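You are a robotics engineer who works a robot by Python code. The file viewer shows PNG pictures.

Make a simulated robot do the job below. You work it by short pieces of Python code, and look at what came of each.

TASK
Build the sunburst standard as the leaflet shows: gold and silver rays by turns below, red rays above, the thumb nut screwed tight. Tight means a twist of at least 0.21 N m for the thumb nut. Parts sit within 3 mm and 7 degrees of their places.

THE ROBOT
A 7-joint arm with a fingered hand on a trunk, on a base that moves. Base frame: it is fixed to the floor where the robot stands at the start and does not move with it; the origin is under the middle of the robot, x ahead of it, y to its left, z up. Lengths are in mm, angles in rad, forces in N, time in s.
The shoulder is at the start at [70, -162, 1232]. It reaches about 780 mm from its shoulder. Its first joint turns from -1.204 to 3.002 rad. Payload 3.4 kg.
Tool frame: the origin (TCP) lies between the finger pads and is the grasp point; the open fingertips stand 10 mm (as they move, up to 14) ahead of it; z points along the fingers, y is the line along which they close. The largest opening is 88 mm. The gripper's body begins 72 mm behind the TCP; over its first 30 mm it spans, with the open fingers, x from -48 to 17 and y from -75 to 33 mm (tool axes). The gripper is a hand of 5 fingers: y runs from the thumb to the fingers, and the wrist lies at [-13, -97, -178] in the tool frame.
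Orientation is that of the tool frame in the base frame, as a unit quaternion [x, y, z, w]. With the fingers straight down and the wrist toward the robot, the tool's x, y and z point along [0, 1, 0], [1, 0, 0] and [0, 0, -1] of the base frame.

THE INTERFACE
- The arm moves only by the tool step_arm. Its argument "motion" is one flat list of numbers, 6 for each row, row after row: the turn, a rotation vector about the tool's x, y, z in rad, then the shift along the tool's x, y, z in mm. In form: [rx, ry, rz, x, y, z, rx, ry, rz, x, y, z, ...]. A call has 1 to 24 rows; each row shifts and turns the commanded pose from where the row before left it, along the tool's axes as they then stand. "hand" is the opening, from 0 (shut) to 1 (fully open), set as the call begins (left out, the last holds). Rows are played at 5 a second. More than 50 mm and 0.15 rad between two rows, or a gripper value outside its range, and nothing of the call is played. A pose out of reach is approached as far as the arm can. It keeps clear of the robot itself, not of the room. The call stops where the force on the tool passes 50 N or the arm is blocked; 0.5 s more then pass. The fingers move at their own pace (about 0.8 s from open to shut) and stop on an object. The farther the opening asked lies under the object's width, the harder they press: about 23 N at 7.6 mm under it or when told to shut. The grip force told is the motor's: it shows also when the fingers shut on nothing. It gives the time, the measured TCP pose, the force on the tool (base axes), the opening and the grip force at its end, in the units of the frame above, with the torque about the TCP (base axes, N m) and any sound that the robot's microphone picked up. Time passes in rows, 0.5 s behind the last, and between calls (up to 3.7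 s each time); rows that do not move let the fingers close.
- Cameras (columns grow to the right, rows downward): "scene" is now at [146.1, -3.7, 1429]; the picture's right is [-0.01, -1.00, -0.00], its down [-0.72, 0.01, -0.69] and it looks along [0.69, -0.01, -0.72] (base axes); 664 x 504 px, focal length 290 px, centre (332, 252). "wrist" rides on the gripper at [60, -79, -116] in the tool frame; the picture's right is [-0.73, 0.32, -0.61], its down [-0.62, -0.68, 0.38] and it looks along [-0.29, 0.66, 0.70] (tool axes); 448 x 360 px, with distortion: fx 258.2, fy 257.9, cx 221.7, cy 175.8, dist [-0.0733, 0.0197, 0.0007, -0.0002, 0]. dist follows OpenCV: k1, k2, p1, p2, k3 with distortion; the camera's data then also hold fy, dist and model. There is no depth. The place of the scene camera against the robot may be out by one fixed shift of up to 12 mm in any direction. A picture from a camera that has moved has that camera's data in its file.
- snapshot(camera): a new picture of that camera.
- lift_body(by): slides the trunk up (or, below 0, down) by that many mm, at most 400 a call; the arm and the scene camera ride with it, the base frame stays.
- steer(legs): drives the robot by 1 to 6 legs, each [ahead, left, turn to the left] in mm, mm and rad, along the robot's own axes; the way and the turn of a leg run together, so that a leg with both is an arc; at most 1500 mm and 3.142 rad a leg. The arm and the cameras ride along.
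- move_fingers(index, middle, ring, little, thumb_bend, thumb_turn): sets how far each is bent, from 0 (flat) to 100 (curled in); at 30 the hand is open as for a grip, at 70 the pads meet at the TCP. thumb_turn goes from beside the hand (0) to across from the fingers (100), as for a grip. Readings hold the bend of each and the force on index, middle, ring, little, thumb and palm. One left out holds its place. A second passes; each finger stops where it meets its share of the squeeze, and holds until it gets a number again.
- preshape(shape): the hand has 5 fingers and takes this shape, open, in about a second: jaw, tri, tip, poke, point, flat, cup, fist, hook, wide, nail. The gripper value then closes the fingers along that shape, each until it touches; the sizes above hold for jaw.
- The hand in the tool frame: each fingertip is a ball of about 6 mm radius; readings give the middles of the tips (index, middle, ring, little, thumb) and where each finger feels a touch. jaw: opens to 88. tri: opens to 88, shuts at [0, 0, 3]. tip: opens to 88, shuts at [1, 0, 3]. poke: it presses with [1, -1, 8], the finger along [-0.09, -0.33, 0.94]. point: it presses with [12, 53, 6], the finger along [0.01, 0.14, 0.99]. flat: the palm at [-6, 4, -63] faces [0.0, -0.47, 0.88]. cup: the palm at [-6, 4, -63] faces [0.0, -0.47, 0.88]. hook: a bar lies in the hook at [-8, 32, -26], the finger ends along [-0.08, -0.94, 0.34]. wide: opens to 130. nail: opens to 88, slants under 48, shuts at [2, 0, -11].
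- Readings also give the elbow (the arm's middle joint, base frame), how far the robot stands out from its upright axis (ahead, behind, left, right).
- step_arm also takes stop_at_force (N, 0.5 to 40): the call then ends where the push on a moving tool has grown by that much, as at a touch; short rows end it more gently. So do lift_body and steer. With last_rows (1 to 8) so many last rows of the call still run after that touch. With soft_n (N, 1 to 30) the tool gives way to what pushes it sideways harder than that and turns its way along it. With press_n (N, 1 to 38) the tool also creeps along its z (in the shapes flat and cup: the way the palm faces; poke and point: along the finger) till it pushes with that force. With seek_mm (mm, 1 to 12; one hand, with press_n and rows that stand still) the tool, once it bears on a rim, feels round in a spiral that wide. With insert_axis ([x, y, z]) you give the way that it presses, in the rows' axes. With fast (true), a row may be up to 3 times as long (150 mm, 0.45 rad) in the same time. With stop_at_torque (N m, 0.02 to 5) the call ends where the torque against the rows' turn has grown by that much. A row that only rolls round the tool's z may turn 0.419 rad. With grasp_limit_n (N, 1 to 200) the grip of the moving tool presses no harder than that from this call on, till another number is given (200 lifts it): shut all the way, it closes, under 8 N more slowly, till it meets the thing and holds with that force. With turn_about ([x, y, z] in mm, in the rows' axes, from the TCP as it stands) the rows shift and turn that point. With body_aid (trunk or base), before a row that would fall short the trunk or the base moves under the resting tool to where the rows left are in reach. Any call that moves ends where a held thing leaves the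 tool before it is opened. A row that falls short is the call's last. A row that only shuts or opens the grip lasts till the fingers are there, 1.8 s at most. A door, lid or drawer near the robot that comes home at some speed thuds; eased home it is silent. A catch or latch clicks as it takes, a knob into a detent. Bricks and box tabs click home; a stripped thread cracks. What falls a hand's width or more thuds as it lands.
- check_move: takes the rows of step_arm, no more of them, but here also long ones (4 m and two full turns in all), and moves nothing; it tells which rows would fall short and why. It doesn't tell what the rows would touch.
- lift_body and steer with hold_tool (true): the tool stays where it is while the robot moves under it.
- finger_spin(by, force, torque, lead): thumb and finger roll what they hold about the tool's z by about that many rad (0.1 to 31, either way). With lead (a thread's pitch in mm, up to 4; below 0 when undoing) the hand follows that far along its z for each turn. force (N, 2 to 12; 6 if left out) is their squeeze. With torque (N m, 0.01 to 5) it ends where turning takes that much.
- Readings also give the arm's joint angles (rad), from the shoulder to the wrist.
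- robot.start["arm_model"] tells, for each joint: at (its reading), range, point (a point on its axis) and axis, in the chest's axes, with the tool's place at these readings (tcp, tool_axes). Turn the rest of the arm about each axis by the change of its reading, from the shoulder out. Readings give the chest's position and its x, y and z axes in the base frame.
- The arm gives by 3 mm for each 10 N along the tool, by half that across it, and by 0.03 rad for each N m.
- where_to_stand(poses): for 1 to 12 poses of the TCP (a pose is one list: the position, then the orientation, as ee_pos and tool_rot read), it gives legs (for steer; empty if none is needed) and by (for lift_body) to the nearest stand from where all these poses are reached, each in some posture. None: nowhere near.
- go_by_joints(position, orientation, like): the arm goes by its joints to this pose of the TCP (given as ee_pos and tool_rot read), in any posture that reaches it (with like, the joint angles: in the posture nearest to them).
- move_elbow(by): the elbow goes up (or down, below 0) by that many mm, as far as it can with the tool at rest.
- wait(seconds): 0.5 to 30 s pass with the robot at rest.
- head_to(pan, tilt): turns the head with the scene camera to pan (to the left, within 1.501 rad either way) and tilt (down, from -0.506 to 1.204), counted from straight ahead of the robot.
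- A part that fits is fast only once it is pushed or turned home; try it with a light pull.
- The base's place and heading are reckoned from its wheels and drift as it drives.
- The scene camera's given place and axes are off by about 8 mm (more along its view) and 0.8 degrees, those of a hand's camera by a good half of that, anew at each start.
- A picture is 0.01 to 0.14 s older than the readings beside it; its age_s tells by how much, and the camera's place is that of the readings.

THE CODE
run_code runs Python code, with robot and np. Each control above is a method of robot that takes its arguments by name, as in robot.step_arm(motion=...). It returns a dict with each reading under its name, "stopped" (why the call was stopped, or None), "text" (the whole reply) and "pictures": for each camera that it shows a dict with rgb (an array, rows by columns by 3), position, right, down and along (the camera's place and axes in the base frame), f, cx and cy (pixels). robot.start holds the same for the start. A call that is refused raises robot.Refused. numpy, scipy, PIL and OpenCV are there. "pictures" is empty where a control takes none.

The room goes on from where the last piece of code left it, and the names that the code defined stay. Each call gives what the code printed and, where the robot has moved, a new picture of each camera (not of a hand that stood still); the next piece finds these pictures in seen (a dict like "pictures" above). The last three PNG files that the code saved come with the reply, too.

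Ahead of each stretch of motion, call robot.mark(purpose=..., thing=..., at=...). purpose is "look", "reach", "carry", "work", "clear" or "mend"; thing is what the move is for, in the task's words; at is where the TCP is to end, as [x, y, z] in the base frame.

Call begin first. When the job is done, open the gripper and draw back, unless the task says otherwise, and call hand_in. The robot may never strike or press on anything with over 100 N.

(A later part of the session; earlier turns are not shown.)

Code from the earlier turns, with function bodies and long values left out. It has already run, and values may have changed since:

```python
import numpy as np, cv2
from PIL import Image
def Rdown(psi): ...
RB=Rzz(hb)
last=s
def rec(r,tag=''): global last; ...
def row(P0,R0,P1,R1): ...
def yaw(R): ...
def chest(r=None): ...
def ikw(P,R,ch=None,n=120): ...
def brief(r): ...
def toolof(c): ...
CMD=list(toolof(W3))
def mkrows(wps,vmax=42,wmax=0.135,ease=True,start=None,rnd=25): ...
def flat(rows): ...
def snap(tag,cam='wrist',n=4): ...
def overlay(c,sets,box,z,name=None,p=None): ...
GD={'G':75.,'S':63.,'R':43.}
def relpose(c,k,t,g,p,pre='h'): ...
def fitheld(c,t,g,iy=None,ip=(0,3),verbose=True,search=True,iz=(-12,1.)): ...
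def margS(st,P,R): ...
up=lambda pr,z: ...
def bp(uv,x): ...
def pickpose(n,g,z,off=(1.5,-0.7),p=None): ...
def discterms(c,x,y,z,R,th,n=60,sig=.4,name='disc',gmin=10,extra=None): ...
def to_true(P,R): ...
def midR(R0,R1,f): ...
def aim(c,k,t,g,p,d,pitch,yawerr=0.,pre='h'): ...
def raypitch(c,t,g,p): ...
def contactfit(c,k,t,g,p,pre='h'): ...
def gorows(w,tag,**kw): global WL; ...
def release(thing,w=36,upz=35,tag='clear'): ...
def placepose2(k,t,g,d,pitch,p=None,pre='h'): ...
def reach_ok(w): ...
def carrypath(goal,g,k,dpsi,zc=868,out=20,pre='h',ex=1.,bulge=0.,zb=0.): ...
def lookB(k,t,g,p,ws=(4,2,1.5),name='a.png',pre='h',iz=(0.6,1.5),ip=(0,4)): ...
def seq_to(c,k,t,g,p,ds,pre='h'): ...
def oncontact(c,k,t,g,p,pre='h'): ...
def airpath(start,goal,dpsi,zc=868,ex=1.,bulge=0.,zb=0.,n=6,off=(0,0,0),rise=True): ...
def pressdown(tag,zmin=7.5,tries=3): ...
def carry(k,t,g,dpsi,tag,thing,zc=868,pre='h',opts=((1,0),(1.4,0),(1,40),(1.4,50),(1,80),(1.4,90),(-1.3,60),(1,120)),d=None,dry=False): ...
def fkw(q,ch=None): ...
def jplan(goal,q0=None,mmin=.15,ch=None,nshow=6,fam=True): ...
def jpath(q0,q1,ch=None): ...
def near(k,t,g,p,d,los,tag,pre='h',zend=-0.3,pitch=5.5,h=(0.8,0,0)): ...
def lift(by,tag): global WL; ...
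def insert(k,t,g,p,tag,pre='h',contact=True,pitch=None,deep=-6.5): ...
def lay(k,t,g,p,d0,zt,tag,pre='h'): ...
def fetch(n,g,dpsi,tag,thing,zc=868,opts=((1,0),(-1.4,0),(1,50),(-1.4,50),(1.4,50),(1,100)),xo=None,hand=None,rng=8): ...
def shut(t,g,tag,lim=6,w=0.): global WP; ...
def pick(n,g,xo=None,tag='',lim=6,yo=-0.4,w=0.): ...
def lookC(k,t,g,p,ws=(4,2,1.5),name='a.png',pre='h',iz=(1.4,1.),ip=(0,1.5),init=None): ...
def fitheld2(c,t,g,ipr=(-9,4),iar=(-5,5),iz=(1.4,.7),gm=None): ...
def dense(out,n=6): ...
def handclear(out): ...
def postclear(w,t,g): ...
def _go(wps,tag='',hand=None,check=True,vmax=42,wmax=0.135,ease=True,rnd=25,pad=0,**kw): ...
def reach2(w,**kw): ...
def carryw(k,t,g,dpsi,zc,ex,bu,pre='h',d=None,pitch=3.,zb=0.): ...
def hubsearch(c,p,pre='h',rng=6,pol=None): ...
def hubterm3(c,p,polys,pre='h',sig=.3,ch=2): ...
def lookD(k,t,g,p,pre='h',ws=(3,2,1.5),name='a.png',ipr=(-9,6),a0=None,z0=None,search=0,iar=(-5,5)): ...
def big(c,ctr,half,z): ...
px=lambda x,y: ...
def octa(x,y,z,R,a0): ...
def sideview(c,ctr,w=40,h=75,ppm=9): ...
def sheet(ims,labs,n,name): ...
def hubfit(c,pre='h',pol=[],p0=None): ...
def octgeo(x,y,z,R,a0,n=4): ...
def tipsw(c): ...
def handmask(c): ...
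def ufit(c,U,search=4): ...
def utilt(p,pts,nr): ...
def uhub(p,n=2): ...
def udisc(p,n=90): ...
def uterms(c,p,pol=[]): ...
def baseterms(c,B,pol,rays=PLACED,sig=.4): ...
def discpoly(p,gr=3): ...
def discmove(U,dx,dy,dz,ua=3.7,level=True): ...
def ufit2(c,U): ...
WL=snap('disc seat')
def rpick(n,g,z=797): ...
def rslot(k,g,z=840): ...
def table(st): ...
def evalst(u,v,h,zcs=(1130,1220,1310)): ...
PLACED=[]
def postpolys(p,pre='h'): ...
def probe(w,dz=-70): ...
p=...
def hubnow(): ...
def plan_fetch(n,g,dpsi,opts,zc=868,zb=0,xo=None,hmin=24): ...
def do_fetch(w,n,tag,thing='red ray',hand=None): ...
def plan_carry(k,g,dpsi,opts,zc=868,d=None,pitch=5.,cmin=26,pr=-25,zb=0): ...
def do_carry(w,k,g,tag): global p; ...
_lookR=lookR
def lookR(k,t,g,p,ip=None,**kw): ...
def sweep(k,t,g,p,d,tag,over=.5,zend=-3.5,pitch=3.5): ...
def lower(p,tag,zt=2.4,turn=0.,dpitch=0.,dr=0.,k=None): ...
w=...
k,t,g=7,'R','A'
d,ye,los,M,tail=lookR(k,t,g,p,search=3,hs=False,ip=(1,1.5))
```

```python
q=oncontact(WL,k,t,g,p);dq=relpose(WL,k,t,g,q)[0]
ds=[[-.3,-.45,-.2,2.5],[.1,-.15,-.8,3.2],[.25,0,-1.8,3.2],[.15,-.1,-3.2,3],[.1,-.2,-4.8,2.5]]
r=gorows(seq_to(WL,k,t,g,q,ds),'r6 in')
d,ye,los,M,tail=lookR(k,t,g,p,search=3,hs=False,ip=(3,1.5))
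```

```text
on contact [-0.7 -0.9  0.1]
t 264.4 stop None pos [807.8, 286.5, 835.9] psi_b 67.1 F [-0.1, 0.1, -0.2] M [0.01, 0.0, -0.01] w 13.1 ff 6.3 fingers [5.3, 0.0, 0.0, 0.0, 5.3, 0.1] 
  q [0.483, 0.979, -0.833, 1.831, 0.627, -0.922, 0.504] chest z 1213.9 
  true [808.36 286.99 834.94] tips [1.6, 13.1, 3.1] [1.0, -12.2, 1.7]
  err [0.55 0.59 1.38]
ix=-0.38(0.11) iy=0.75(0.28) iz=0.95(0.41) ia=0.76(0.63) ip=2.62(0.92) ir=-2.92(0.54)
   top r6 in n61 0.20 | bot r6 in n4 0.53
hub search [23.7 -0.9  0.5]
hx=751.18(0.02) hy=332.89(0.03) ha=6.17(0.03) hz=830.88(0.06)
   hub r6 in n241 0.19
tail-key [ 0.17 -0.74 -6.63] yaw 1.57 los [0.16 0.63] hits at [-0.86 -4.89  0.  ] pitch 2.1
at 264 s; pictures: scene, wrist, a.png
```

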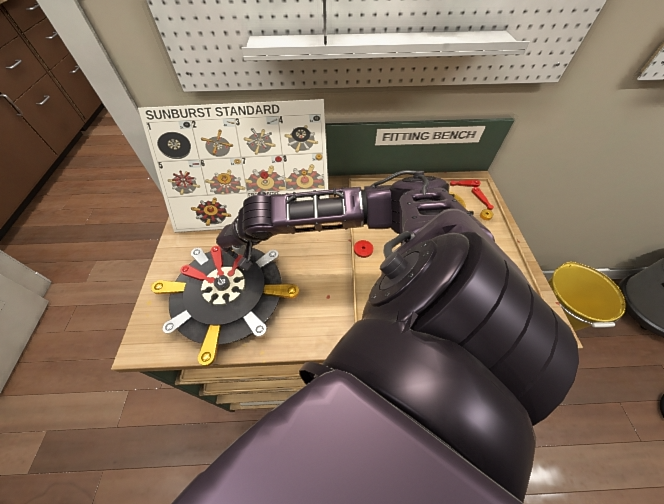

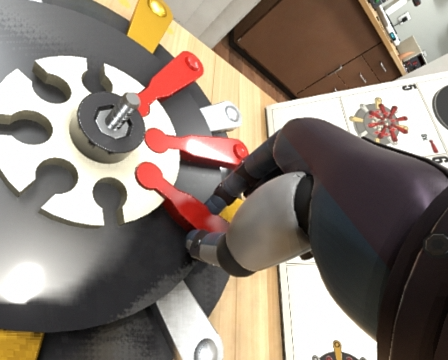

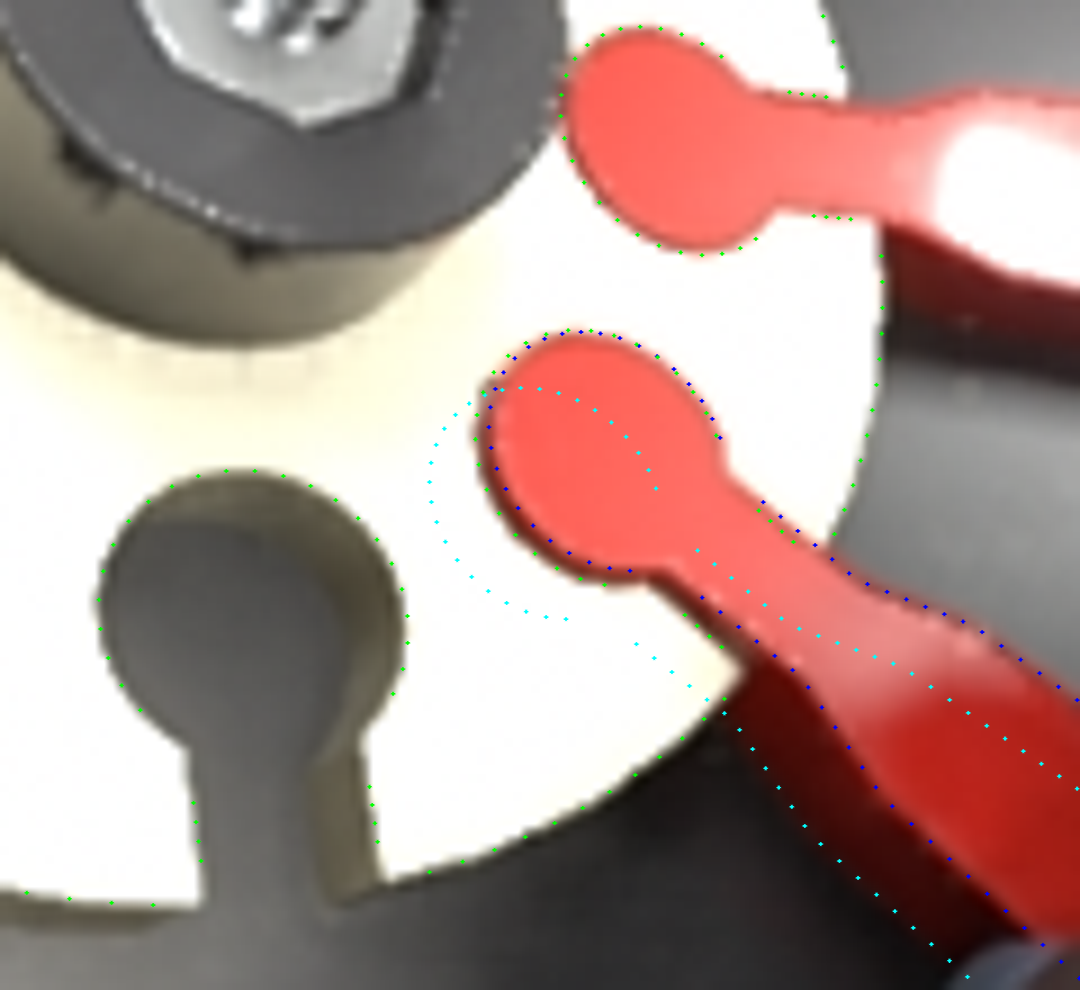

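```python
r=lower(p,'r6',turn=-4.,dpitch=-1.5,zt=2.2)
d,ye,los,M,tail=lookR(k,t,g,p,search=3,hs=False,ip=(3,1.5))
```

```text
t 265.2 stop None pos [804.3, 282.6, 835.1] psi_b 63.4 F [-0.4, 1.2, 0.2] M [-0.02, 0.0, -0.02] w 13.1 ff 6.0 fingers [5.4, 0.0, 0.0, 0.0, 5.3, 0.1] 
  q [0.447, 0.981, -0.806, 1.852, 0.59, -0.935, 0.592] chest z 1213.9 
  true [804.44 281.72 833.06] tips [1.6, 13.1, 3.1] [1.0, -12.2, 1.7]
  err [-0.03 -0.8   1.36]
[[1.3, 9.6, 3.2], None, None, None, [1.0, -8.1, 2.8]]
ix=0.14(0.14) iy=0.34(0.28) iz=1.03(0.43) ia=1.02(0.73) ip=4.61(0.99) ir=2.47(0.98)
   top r6 lay n60 0.40 | bot r6 lay n2 1.09
hub search [20.1 -0.9 -0.9]
hx=750.28(0.02) hy=331.41(0.03) ha=4.20(0.03) hz=830.51(0.06)
   hub r6 lay n238 0.21
tail-key [-0.77 -1.44 -5.61] yaw -0.09 los [0.14 0.63] hits at [-1.58 -4.98  0.  ] pitch -1.4
at 265 s; pictures: scene, wrist, a.png
```

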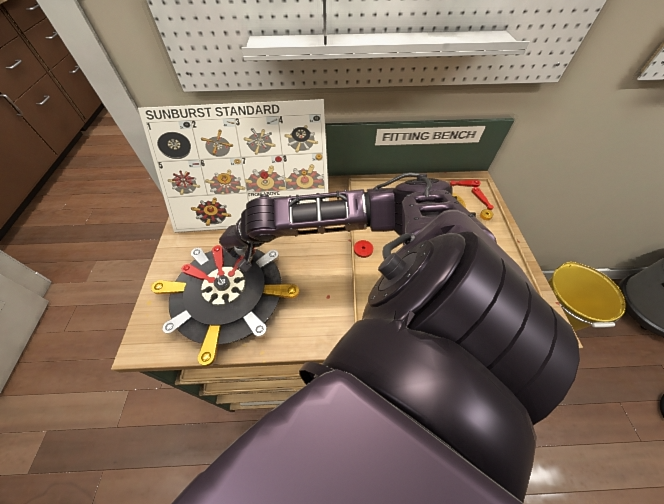

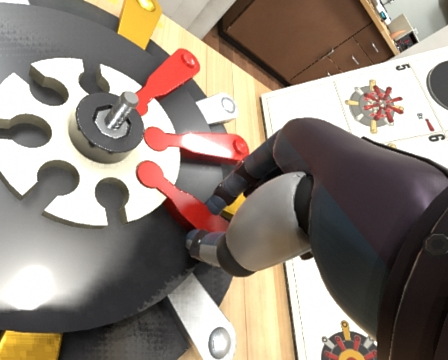

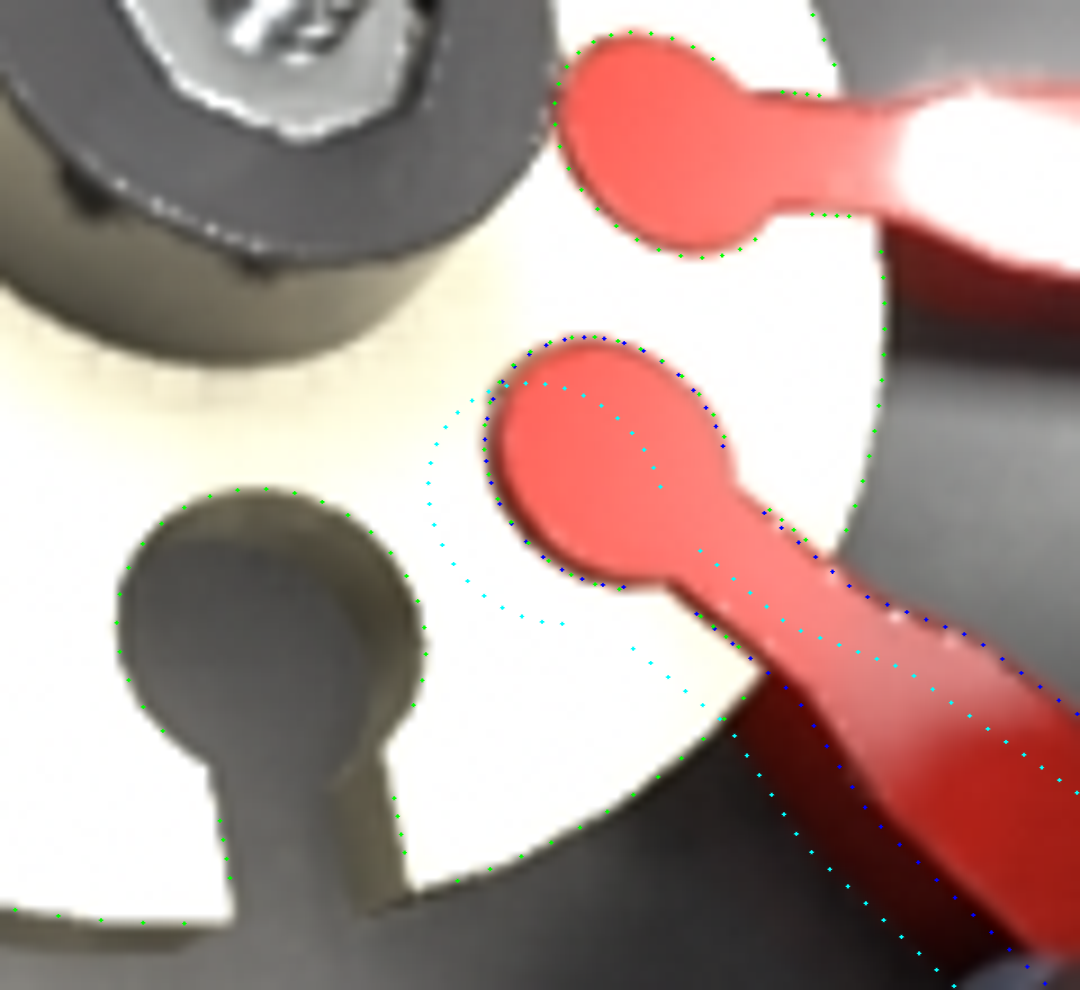

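```python
P_,R_=CMD
robot.mark(purpose='clear',thing='red ray',at=[float(x) for x in P_+[0,0,70]])
r=gorows([(P_,R_),(P_+[0,0,1],R_),(P_+[0,0,6],R_)],'r6 open',hand=31/88);PLACED.append((7,'R'))
r=lift(64,'r6 clear')
hubnow();Image.fromarray(overlay(WL,[],(0,60,320,360),3)).save('b.png')
GD['R']=67
w=plan_fetch('R3','B',-.87*np.pi,((1,0),(1,50),(1.4,50),(1.4,90),(1,100),(1.8,100)))
if w:r=do_fetch(w,'R3','r3')
```

```text
t 267.0 stop None pos [805.7, 282.8, 839.9] psi_b 63.2 F [0.3, 0.1, 0.0] M [0.03, 0.01, -0.04] w 30.2 ff 0.0 fingers [0.0, 0.1, 0.0, 0.0, 0.1, 0.0] 
  q [0.454, 0.988, -0.803, 1.866, 0.6, -0.949, 0.592] chest z 1213.9 
  true [804.28 283.09 839.72] tips [0.0, 22.1, 3.9] [0.3, -22.9, 3.2]
  err [-0.19  0.57  2.02]
t 268.4 stop None pos [804.4, 282.3, 902.9] psi_b 63.3 F [1.0, 0.2, -1.4] M [0.02, -0.01, -0.02] w 30.2 ff 0.2 fingers [0.0, 0.0, 0.1, 0.1, 0.0, 0.0] 
  q [0.449, 0.983, -0.801, 1.859, 0.595, -0.946, 0.59] chest z 1278.7 
  true [805.72 281.93 902.05] [804.47 282.52 901.7 ]
hub search [22.9  0.2 -0.5]
hx=751.81(0.03) hy=332.18(0.04) ha=3.78(0.03) hz=831.45(0.11)
   hub r6 clear n296 0.20
1 0 21 80 would fall short: row 10, 11, 12, 20, 21 (row 10: joint 3, 6 at its end (1 is at the shoulder); short by 15.0 mm and 0.087 rad; an
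1 50 21 80 would fall short: row 19, 20, 21 (row 19: joint 3, 7 at its end (1 is at the shoulder); short by 13.0 mm and 0.07 rad; another pos
1.4 50 21 80 would fall short: row 14, 20, 21 (row 14: joint 3, 6 at its end (1 is at the shoulder); short by 24.0 mm and 0.105 rad; another po
1.4 90 21 80 would fall short: row 19, 20, 21 (row 19: joint 3, 7 at its end (1 is at the shoulder); short by 12.0 mm and 0.052 rad; another po
1 100 21 80 would fall short: row 19, 20, 21 (row 19: joint 3, 7 at its end (1 is at the shoulder); short by 11.0 mm and 0.052 rad; another po
1.8 100 21 80 would fall short: row 19, 20, 21 (row 19: joint 3, 7 at its end (1 is at the shoulder); short by 10.0 mm and 0.035 rad; another po
at 268 s; pictures: scene, wrist, b.png
```

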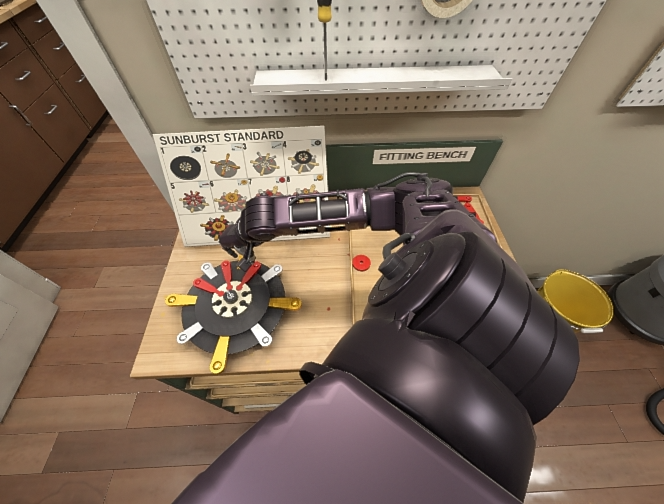

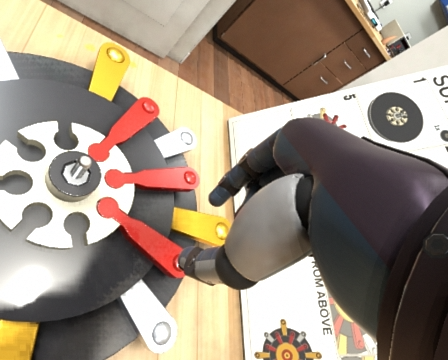

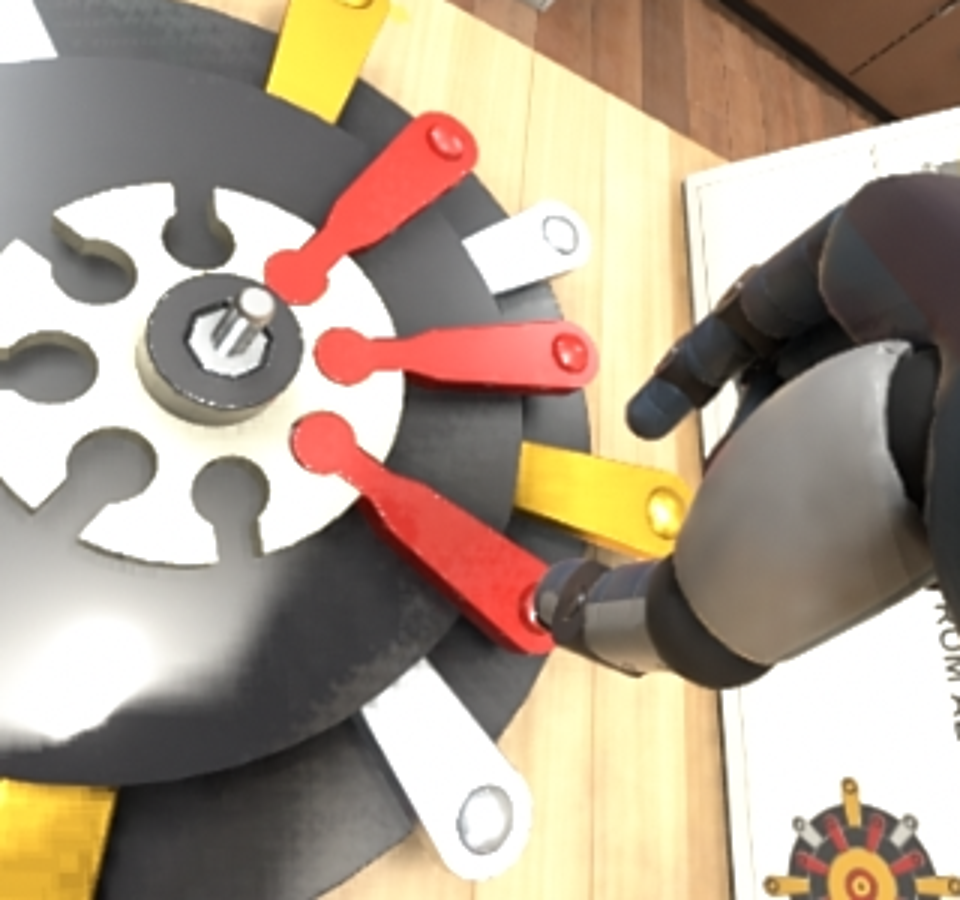

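```python
cp,cR=chest()
for n in ('R3','R4','R5'):
    for dz in (-60,0,60,120):
        P,R=pickpose(n,'B',805,(-1,0));q,m,el=ikw(P,R,(cp+[0,0,dz],cR),72)
        out=[]
        for nm,sel in (('q6<0',q[:,5]<0),('q6>0',q[:,5]>0)):
            s=sel&(el[:,2]>980)&(q[:,2]<0)
            if s.any():i=np.where(s)[0][m[s].argmax()];out.append('%s %.2f %s'%(nm,m[i],q[i].round(2)))
        print(n,dz,' | '.join(out))
for n in ('R4','R5'):
    print(n);plan_fetch(n,'B',-.87*np.pi,((1,50),(1.4,90),(1,100)))
```

```text
R3 -60 q6<0 0.27 [-0.88  1.83 -0.71  2.04  0.82 -0.8  -2.72] | q6>0 0.47 [-0.67  1.78 -0.86  2.04 -2.31  0.86  0.34]
R3 0 q6<0 0.07 [ 0.2   1.53 -1.63  1.84  0.81 -0.96 -2.93] | q6>0 0.46 [ 0.2   1.53 -1.63  1.84 -2.33  0.96  0.21]
R3 60 q6<0 0.21 [ 0.7   1.28 -2.31  1.6   0.87 -0.77 -2.79] | q6>0 0.54 [ 0.3   1.34 -1.8   1.6  -2.3   0.87  0.23]
R3 120 q6<0 0.24 [-0.57  0.85 -0.28  1.3   0.5  -1.18  2.75] | q6>0 0.64 [ 0.26  1.13 -1.82  1.3  -2.22  0.77  0.17]
R4 -60 q6<0 0.31 [-0.55  1.75 -1.25  1.85  0.63 -0.56 -2.69] | q6>0 0.46 [ 0.49  1.78 -2.1   1.85 -2.41  0.7   0.15]
R4 0 q6<0 0.08 [-1.08  1.53 -0.59  1.66  0.73 -0.65 -2.9 ] | q6>0 0.08 [-1.08  1.53 -0.59  1.66 -2.41  0.65  0.24]
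R4 60 q6<0 0.27 [ 0.44  1.3  -2.29  1.41  0.77 -0.49 -2.72] | q6>0 0.51 [-0.18  1.35 -1.47  1.41 -2.35  0.62  0.18]
R4 120 q6<0 0.43 [-0.72  0.78 -0.08  1.08  0.51 -0.94  2.53] | q6>0 0.70 [ 0.07  1.12 -1.85  1.08 -2.17  0.47  0.13]
R5 -60 q6<0 0.36 [-0.4   1.71 -1.51  1.71  0.53 -0.42 -2.64] | q6>0 0.38 [ 0.39  1.74 -2.16  1.71 -2.48  0.5   0.24]
R5 0 q6<0 0.19 [ 0.48  1.5  -2.38  1.51  0.62 -0.42 -2.69] | q6>0 0.39 [-0.38  1.52 -1.45  1.51 -2.47  0.45  0.33]
R5 60 q6<0 0.27 [ 0.18  1.29 -2.12  1.25  0.75 -0.35 -2.73] | q6>0 0.54 [-0.52  1.3  -1.15  1.25 -2.32  0.5   0.03]
R5 120 q6<0 0.47 [-0.68  0.87 -0.31  0.88  0.7  -0.71  2.52] | q6>0 0.84 [-0.15  1.07 -1.65  0.88 -2.02  0.36 -0.11]
R4
1 50 21 80 would fall short: row 21 (row 21: joint 2, 3 at its end (1 is at the shoulder); short by 5.0 mm and 0.0 rad; another posture of th
1.4 90 21 80 would fall short: row 21 (row 21: joint 2, 3 at its end (1 is at the shoulder); short by 3.0 mm and 0.0 rad; another posture of th
1 100 21 80 would fall short: row 21 (row 21: joint 2, 3 at its end (1 is at the shoulder); short by 4.0 mm and 0.0 rad; another posture of th
R5
1 50 21 80 every row is in reach
at 268 s; pictures: scene, wrist
```

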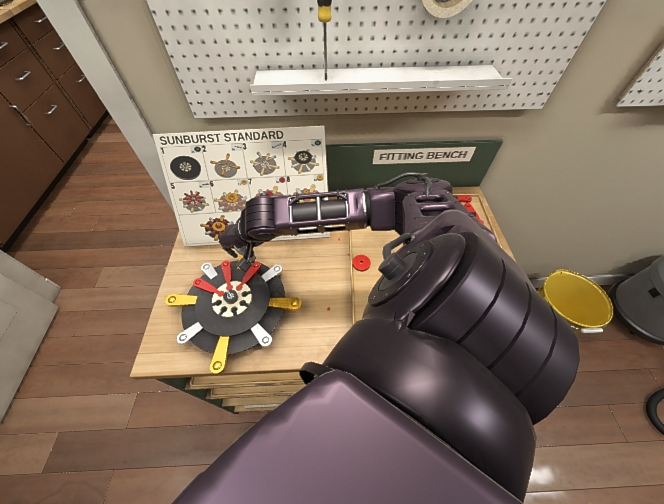

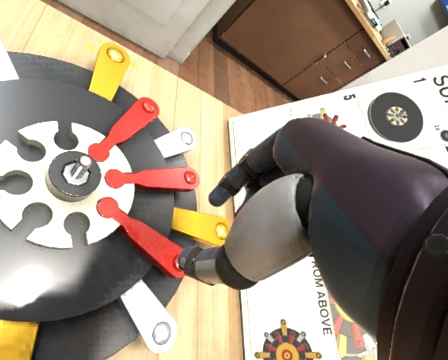

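```python
CMD[:]=toolof(WL)
def path2(start,goal,dpsi,zc,ep,er,bulge=0.,n=10,zb=0.,off=(0,0,0)):
    """position goes as 1-(1-f)**ep, yaw as f**er"""
    P0,R0=start;P1,R1=goal;y0=yaw(R0);y1=yaw(R1);y1+=2*np.pi*round((y0+dpsi-y1)/(2*np.pi))
    A=np.array([P0[0],P0[1],max(P0[2],zc-20)]);B=P1+np.array(off,float);B[2]=max(zc,P1[2]+8)
    w=[(A,R0)] if A[2]>P0[2]+5 else []
    for f in np.linspace(0,1,n+1)[1:]:
        fp=1-(1-f)**ep if ep>0 else f**(-ep);fr=f**er if er>0 else 1-(1-f)**(-er)
        w.append((A+(B-A)*fp+(RB[:,0]*bulge+[0,0,zb])*np.sin(np.pi*fp),Rdown(y0+(y1-y0)*fr*.96)))
    return w+[goal]
a=pickpose('R3','B',821,(-1,-.4))
for ep,er,bu in ((1.5,1.5,0),(2,1.5,0),(2,2,0),(3,1.5,0),(3,2,0),(2,2,-40),(3,2,-40),(4,2,0)):
    w=path2(CMD,a,-.87*np.pi,850,ep,er,bu);print(ep,er,bu,len(mkrows(w,48,.149)[0]),reach_ok(w+[up(a,-25)])[:150])
```

```text
1.5 1.5 0 21 would fall short: row 18, 20, 22, 23, 24 (row 18: joint 3, 7 at its end (1 is at the shoulder); short by 6.0 mm and 0.07 rad; another posture of the a
2 1.5 0 22 would fall short: row 20, 21, 22, 23, 24 (row 20: joint 1, 6 at its end (1 is at the shoulder); short by 2.0 mm and 0.157 rad; another posture of the 
2 2 0 24 would fall short: row 20 (row 20: the arm would meet the robot's body; short by 2.0 mm and 0.105 rad; another posture of the arm reaches the last pose
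3 1.5 0 24 would fall short: row 20 (row 20: the arm would meet the robot's body; short by 1.0 mm and 0.087 rad; another posture of the arm reaches the last pose
3 2 0 25 would fall short: row 15, 16, 17, 18, 19, 20, 21, 22, 23, 24 (row 15: joint 3, 7 at its end (1 is at the shoulder); short by 5.0 mm and 0.14 rad; anot
2 2 -40 24 would fall short: row 16, 17, 18, 19, 20, 21, 22, 23, 24 (row 16: joint 3, 7 at its end (1 is at the shoulder); short by 5.0 mm and 0.07 rad; another 
3 2 -40 26 would fall short: row 14, 15, 16, 17, 18, 19, 20, 21, 22, 23, 24 (row 14: joint 3, 7 at its end (1 is at the shoulder); short by 5.0 mm and 0.07 rad; 
4 2 0 26 would fall short: row 14, 20 (row 14: the arm would meet the robot's body; short by 2.0 mm and 0.122 rad; another posture of the arm reaches the last
at 268 s; pictures: scene, wrist
```

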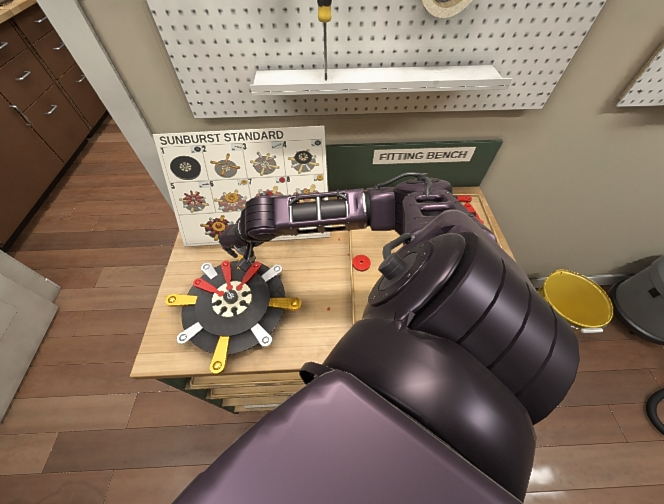

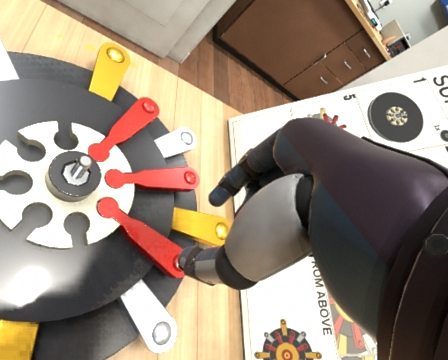

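```python
a=pickpose('R3','B',835,(-1,-.4));q0=np.array(last['joint angles'])
q,m,el=ikw(*a,n=120);s=(m>.3)&(q[:,5]>0)&(q[:,2]<0)&(el[:,2]>1000)
for qq,mm,e in zip(q[s],m[s],el[s]):
    T=[fkw(q0+(qq-q0)*f) for f in np.linspace(0,1,21)];Z=np.array([x[0] for x in T]);tilt=max(np.degrees(np.arccos(-x[1][2,2])) for x in T)
    print(qq.round(2),round(mm,2),'len',round(np.linalg.norm(np.diff(Z,axis=0),axis=1).sum()),'zmin %d zmax %d tilt %d'%(Z[:,2].min(),Z[:,2].max(),tilt))
qq=q[s][m[s].argmax()];jpath(q0,qq)
```

```text
[-0.67  1.65 -0.79  1.95 -2.32  0.93  0.26] 0.48 len 598 zmin 801 zmax 902 tilt 51
[-0.15  1.63 -1.27  1.95 -2.32  0.96  0.22] 0.45 len 606 zmin 799 zmax 902 tilt 53
[ 0.56  1.63 -1.95  1.95 -2.32  0.99  0.19] 0.42 len 615 zmin 804 zmax 914 tilt 55
0.0 [701.8  485.79 902.03] tilt 3 psi 63 elbow [ 635.96  138.84 1117.51]
0.1 [732.39 465.52 894.94] tilt 19 psi 72 elbow [ 630.35  112.47 1123.21]
0.2 [742.29 447.31 893.15] tilt 33 psi 87 elbow [ 625.35   88.7  1132.84]
0.3 [730.92 429.39 888.67] tilt 43 psi 104 elbow [ 621.33   68.08 1145.84]
0.4 [701.73 405.75 876.15] tilt 50 psi 123 elbow [ 618.58   51.05 1161.56]
0.5 [661.81 368.82 855.11] tilt 52 psi 143 elbow [ 617.33   37.95 1179.26]
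0.6 [620.75 313.05 830.21] tilt 48 psi 166 elbow [ 617.71   29.02 1198.15]
0.7 [588.92 238.24 809.48] tilt 39 psi 193 elbow [ 619.78   24.36 1217.38]
0.8 [575.2  151.   801.07] tilt 28 psi -139 elbow [ 623.51   23.94 1236.13]
0.9 [584.62  63.76 809.92] tilt 14 psi -114 elbow [ 628.75   27.64 1253.58]
1.0 [616.61  -8.52 835.7 ] tilt 0 psi -92 elbow [ 635.3    35.2  1268.96]
at 268 s; pictures: none, as the robot has not moved
```

```python
import re
def chain(ws,dz=0,start=None):
    pts=[tuple(start or CMD)]+([(CMD[0]-[0,0,dz],CMD[1])] if dz else [])+[(P-[0,0,dz],R) for P,R in ws]
    rows=[row(*a,*b) for a,b in zip(pts[:-1],pts[1:])]
    if len(rows)>24:return 'too many %d'%len(rows)
    return robot.check_move(motion=flat(rows))['text'].split('\n')[0]
for n,k_,dp in (('R3',2,.63),('R3',3,.88),('R4',2,.63),('R4',3,.88),('R5',2,.63),('R5',5,1.38)):
    a=pickpose(n,'B',821,(-1,-.4));goal=rslot(k_,'B',852)
    for dz in (-60,-30,0,30,60,90,120):
        f=airpath(CMD,a,-.87*np.pi,zc=860,ex=1,bulge=70,n=7)+[up(a,-25)]
        c_=airpath(up(a,-25),goal,dp*np.pi,zc=905 if k_==2 else 880,ex=1.4,bulge=70,n=9)+[up(goal,-20)]
        print(n,k_,dz,len(f),chain(f+c_,dz)[:110])
```

```text
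R3 2 -60 9 would fall short: row 10, 18, 19, 20, 21, 22 (row 10: joint 3, 7 at its end (1 is at the shoulder); short by 9
R3 2 -30 9 would fall short: row 9, 10, 16, 17, 18, 19, 20, 21, 22 (row 9: joint 3, 7 at its end (1 is at the shoulder); 
R3 2 0 9 would fall short: row 7, 8, 9, 10, 14, 15, 16, 17, 18, 19, 20, 21 (row 7: joint 3, 7 at its end (1 is at the s
R3 2 30 9 would fall short: row 16, 18, 19, 20, 21, 22 (row 16: the arm would meet the robot's body; short by 68.0 mm an
R3 2 60 9 every row is in reach
R3 2 90 9 every row is in reach
R3 2 120 9 every row is in reach
R3 3 -60 9 would fall short: row 10, 17, 18, 19, 20, 21, 22 (row 10: joint 3, 7 at its end (1 is at the shoulder); short 
R3 3 -30 9 would fall short: row 9, 10, 11, 15, 16, 17, 18, 19, 20, 21, 22 (row 9: joint 3, 7 at its end (1 is at the sho
R3 3 0 9 would fall short: row 7, 8, 9, 10 (row 7: joint 3, 7 at its end (1 is at the shoulder); short by 10.0 mm and 0
R3 3 30 9 would fall short: row 16, 17, 18, 19, 20, 21, 22 (row 16: the arm would meet the robot's body; short by 52.0 m
R3 3 60 9 every row is in reach
R3 3 90 9 every row is in reach
R3 3 120 9 every row is in reach
R4 2 -60 9 would fall short: row 19, 20, 21, 22 (row 19: joint 1, 2 at its end (1 is at the shoulder); short by 105.0 mm 
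R4 2 -30 9 would fall short: row 17, 18, 19, 20, 21, 22 (row 17: joint 1, 7 at its end (1 is at the shoulder); short by 5
R4 2 0 9 would fall short: row 8, 9, 10, 15, 16, 17, 18, 19, 20, 21 (row 8: joint 3, 7 at its end (1 is at the shoulder
R4 2 30 9 would fall short: row 16, 18, 19, 20, 21, 22 (row 16: the arm would meet the robot's body; short by 43.0 mm an
R4 2 60 9 every row is in reach
R4 2 90 9 every row is in reach
R4 2 120 9 every row is in reach
R4 3 -60 9 would fall short: row 17, 18, 19 (row 17: joint 4, 6 at its end (1 is at the shoulder); short by 54.0 mm and 0
R4 3 -30 9 would fall short: row 18 (row 18: joint 3, 6 at its end (1 is at the shoulder); short by 92.0 mm and 0.279 rad
R4 3 0 9 would fall short: row 8, 9, 10 (row 8: joint 3, 7 at its end (1 is at the shoulder); short by 36.0 mm and 0.08
R4 3 30 9 every row is in reach
R4 3 60 9 every row is in reach
R4 3 90 9 every row is in reach
R4 3 120 9 every row is in reach
R5 2 -60 9 would fall short: row 19, 20, 21, 22 (row 19: joint 1, 2 at its end (1 is at the shoulder); short by 102.0 mm 
R5 2 -30 9 would fall short: row 17, 18, 19, 20, 21, 22 (row 17: joint 1, 7 at its end (1 is at the shoulder); short by 2
R5 2 0 9 would fall short: row 15, 16, 17, 18, 19, 20, 21 (row 15: joint 6 at its end (1 is at the shoulder); short by 
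R5 2 30 9 would fall short: row 16, 17, 18 (row 16: joint 6 at its end (1 is at the shoulder); short by 30.0 mm and 0.07
R5 2 60 9 every row is in reach
R5 2 90 9 every row is in reach
R5 2 120 9 every row is in reach
R5 5 -60 9 would fall short: row 21, 22 (row 21: joint 1, 2 at its end (1 is at the shoulder); short by 18.0 mm and 0.105
R5 5 -30 9 every row is in reach
R5 5 0 9 every row is in reach
R5 5 30 9 every row is in reach
R5 5 60 9 every row is in reach
R5 5 90 9 every row is in reach
R5 5 120 9 every row is in reach
at 268 s; pictures: scene, wrist
```

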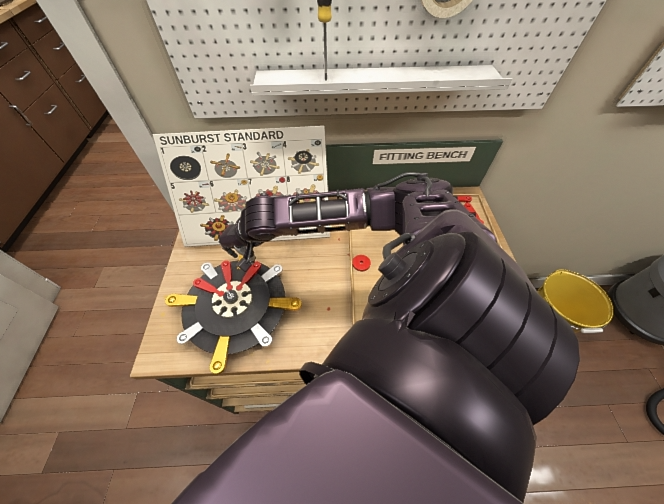

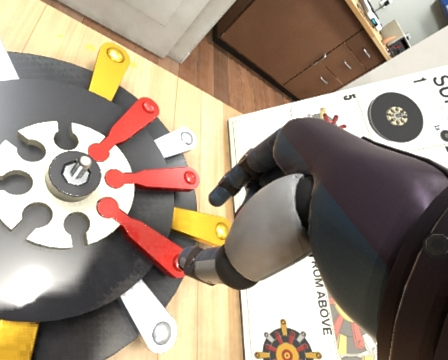

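```python
robot.mark(purpose='reach',thing='red ray',at=[float(x) for x in pickpose('R3','B',797,(-1,-.4))[0]])
r=rec(robot.lift_body(by=90.,hold_tool=True),'trunk');brief(r);WL=snap('trunk')
w=plan_fetch('R3','B',-.87*np.pi,((1,50),(1,70),(1.4,70),(1,100),(1,0)),zc=860)
if w:r=do_fetch(w,'R3','r3',hand=33.5/88)
```

```text
t 270.3 stop None pos [804.1, 282.2, 903.2] psi_b 63.2 F [0.1, -0.7, 0.1] M [-0.02, -0.01, -0.01] w 30.2 ff 0.1 fingers [0.1, 0.0, 0.0, 0.1, 0.0, 0.1] 
  q [0.374, 0.852, -0.85, 1.602, 0.475, -0.735, 0.562] chest z 1367.2 
1 50 21 80 every row is in reach
t 275.3 stop None pos [592.6, -168.3, 822.7] psi_b -92.5 F [-0.4, 0.2, 0.0] M [0.01, -0.01, 0.0] w 30.8 ff 0.1 fingers [0.0, 0.0, 0.0, 0.1, 0.1, 0.0] 
  q [-0.768, 0.829, -0.007, 1.552, 0.457, -1.346, 2.697] chest z 1368.8 
  true [ 594.16 -165.95  822.81] err [2.47 3.24 1.81] rot mrad [-0.31 -1.01 -1.83] tips [0.7, 22.5, 4.0] [0.3, -22.9, 3.2]
R3x=522.92(0.10) R3y=-144.52(0.14) R3a=-17.37(0.14)
   R3 r3 hover n43 0.59 | R3b r3 hover n17 0.24
moved by -4.1 3.7 0.2
at 275 s; pictures: scene, wrist, a.png
```

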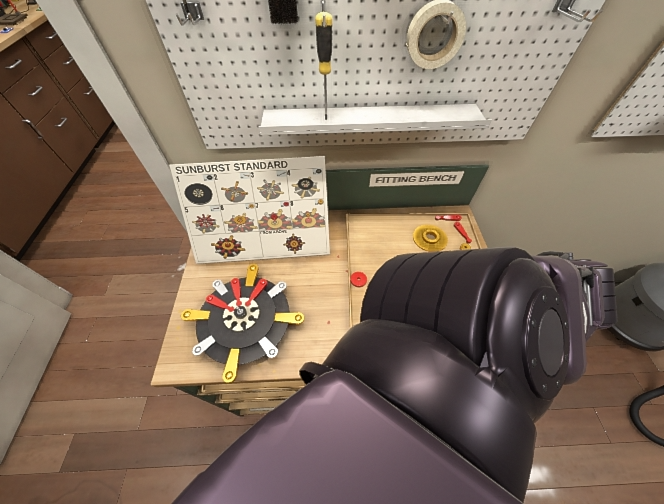

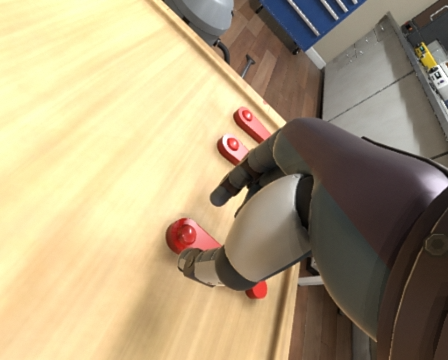

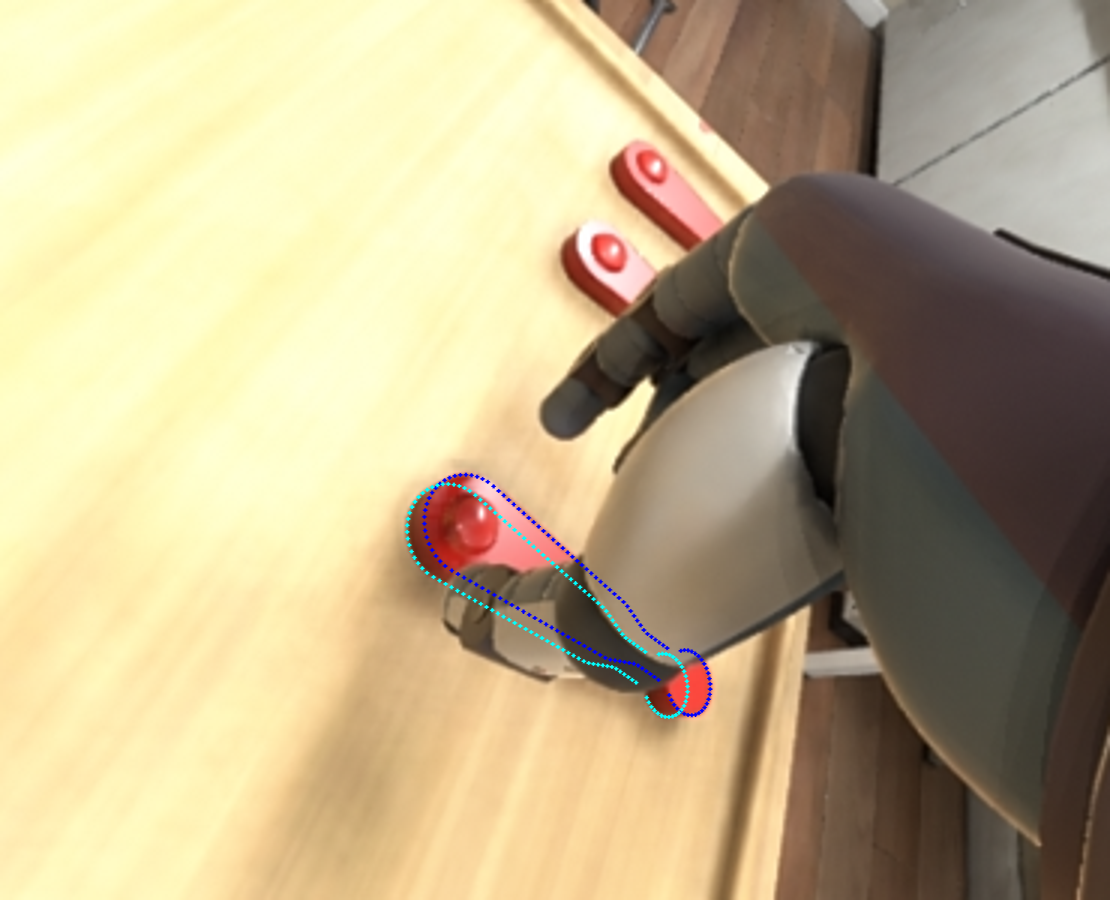

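```python
r=pick('R3','B',tag='r3',xo=-.5)
if r:
    fitheld(WL,'R','B',search=False,iz=(1.3,.5),ip=(0,.6))
    for zc in (905,915):
        w=plan_carry(2,'B',.63*np.pi,((1.4,70),(1,70),(1.4,40),(1,40),(1.7,90),(1,0)),zc=zc,d=(8,3,15),pitch=2.)
        if w:break
```

```text
t 276.4 stop None pos [583.4, -168.9, 797.7] psi_b -91.8 F [0.4, -0.2, -0.6] M [0.02, 0.01, 0.01] w 30.8 ff 0.1 fingers [0.1, 0.0, 0.0, 0.1, 0.0, 0.1] 
  q [-0.702, 0.775, -0.061, 1.452, 0.403, -1.292, 2.677] chest z 1368.8 
  true [ 584.8  -164.73  796.9 ] tips [0.7, 22.5, 4.0] [0.3, -22.9, 3.2]
  err [0.05 3.57 2.01]
t 277.6 stop None pos [583.3, -167.4, 795.9] psi_b -91.8 F [-0.5, 0.0, 2.4] M [0.07, -0.03, 0.03] w 35.4 ff 0.1 fingers [0.1, 0.1, 0.1, 0.0, 3.5, 0.0] 
  q [-0.695, 0.771, -0.065, 1.445, 0.4, -1.288, 2.676] chest z 1368.8 
  true [ 585.53 -164.35  796.24] tips [0.5, 23.0, 3.1] [0.4, -22.7, 2.3]
[None, None, None, None, [3.3, -26.2, 9.6]] [-0.13, 0.08, 1.8]
t 278.9 stop None pos [583.3, -168.5, 796.8] psi_b -91.8 F [-0.1, 0.2, 2.0] M [-0.02, 0.01, 0.01] w 17.8 ff 5.6 fingers [7.4, 0.0, 0.0, 0.1, 5.7, 0.1] 
  q [-0.698, 0.771, -0.063, 1.445, 0.4, -1.29, 2.676] chest z 1368.8 
  true [ 585.25 -164.78  796.84] tips [0.3, 15.0, 3.6] [-0.4, -14.3, 2.1]
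[[0.4, 11.8, 5.6], None, None, None, [0.1, -11.4, 1.9]] [62.0, 95.0, 97.0, 98.0, 62.0, 100.0]
ix=1.60(0.17) iy=-0.00(0.32) iz=1.57(0.48) ia=-0.97(0.23) ip=-0.02(0.30) ir=-0.94(0.67)
   top r3 shut n40 0.19 | bot r3 shut n17 0.39
ix=1.64(0.14) iy=-0.08(0.23) iz=1.45(0.34) ia=-0.92(0.18) ip=-0.08(0.22) ir=-0.93(0.67)
   top r3 shut n40 0.18 | bot r3 shut n17 0.39
1.4 70 21 22 every row is in reach
1 70 20 20 would fall short: row 6 (row 6: the arm would meet the robot's body; short by 45.0 mm and 0.122 rad; another posture of 
1.4 40 20 22 every row is in reach
1 40 19 23 would fall short: row 4, 5, 6 (row 4: joint 6, 7 at its end (1 is at the shoulder); short by 13.0 mm and 0.035 rad; anot
1.7 90 22 21 every row is in reach
1 0 19 26 would fall short: row 4, 5, 6, 7 (row 4: joint 6, 7 at its end (1 is at the shoulder); short by 34.0 mm and 0.087 rad; a
1.4 70 21 32 every row is in reach
at 279 s; pictures: scene, wrist, a.png
```

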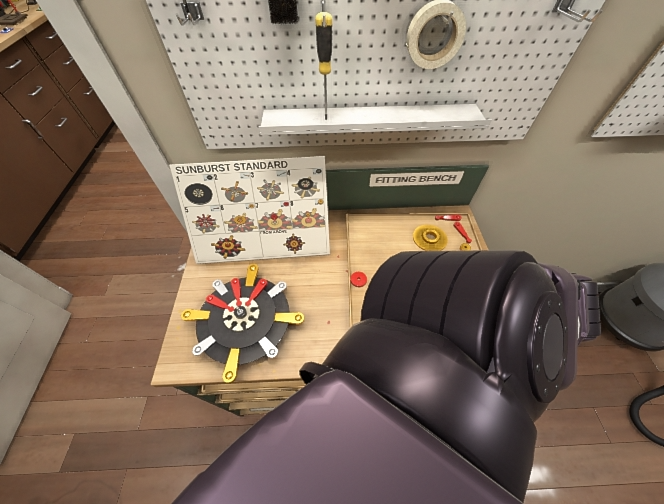

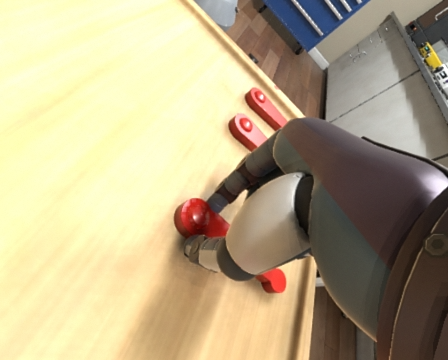

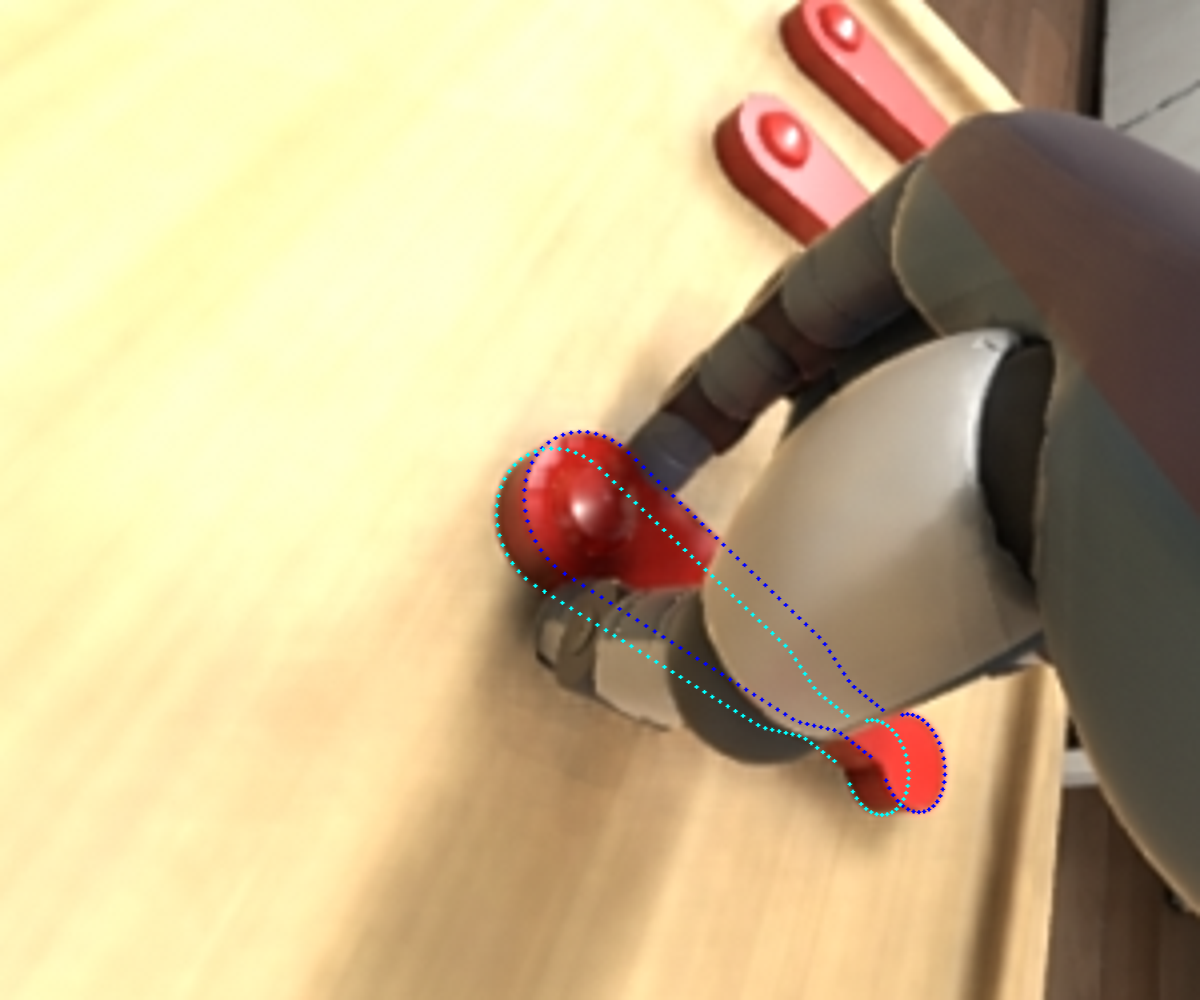

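```python
k,t,g=2,'R','B'
_l2=_lookR
def lookR(k,t,g,p,ip=None,**kw):
    if g=='B':kw.setdefault('ipr',(-14,6))
    return _l2(k,t,g,p,ip=ip or (0,.3),**kw)
o=do_carry(w,k,g,'r3')
if o:d,ye,los,M,tail=o
```

```text
t 284.4 stop None pos [743.3, 433.0, 855.5] psi_b 19.5 F [0.5, 1.1, -0.2] M [0.0, 0.01, -0.01] w 14.3 ff 5.3 fingers [5.8, 0.0, 0.0, 0.1, 5.7, 0.0] 
  q [1.119, 0.23, -2.166, 1.187, 0.56, -1.051, 2.248] chest z 1367.6 
  true [743.55 432.99 855.37] err [ 1.93 -3.54 -2.06] rot mrad [-2.47 -1.87 -7.49] tips [-0.7, 14.9, 4.4] [-0.7, -14.4, 1.7]
[(18.7, -2.5, -2.8, 2.4), (18.6, -4.0, -4.2, 2.4), (18.6, -2.0, -3.5, 2.4), (18.6, -3.5, -2.0, 2.4), (18.5, -4.5, -2.8, 2.4), (18.5, -4.0, -2.8, 2.4)]
ix=1.96(0.17) iy=-0.19(0.30) iz=1.62(0.47) ia=-2.35(0.22) ip=-3.48(0.28) ir=1.59(0.72)
   top r3 over n41 0.31 | bot r3 over n19 0.71
hub search [23.3 -0.4 -1.1]
hx=750.01(0.10) hy=332.82(0.18) ha=3.74(0.07) hz=831.82(0.19)
   hub r3 over n138 0.20
tail-key [5.48 2.42 7.7 ] yaw -1.81 los [-0.82 -0.56] hits at [-0.85 -1.89  0.  ] pitch 5.3
at 284 s; pictures: scene, wrist, a.png
```

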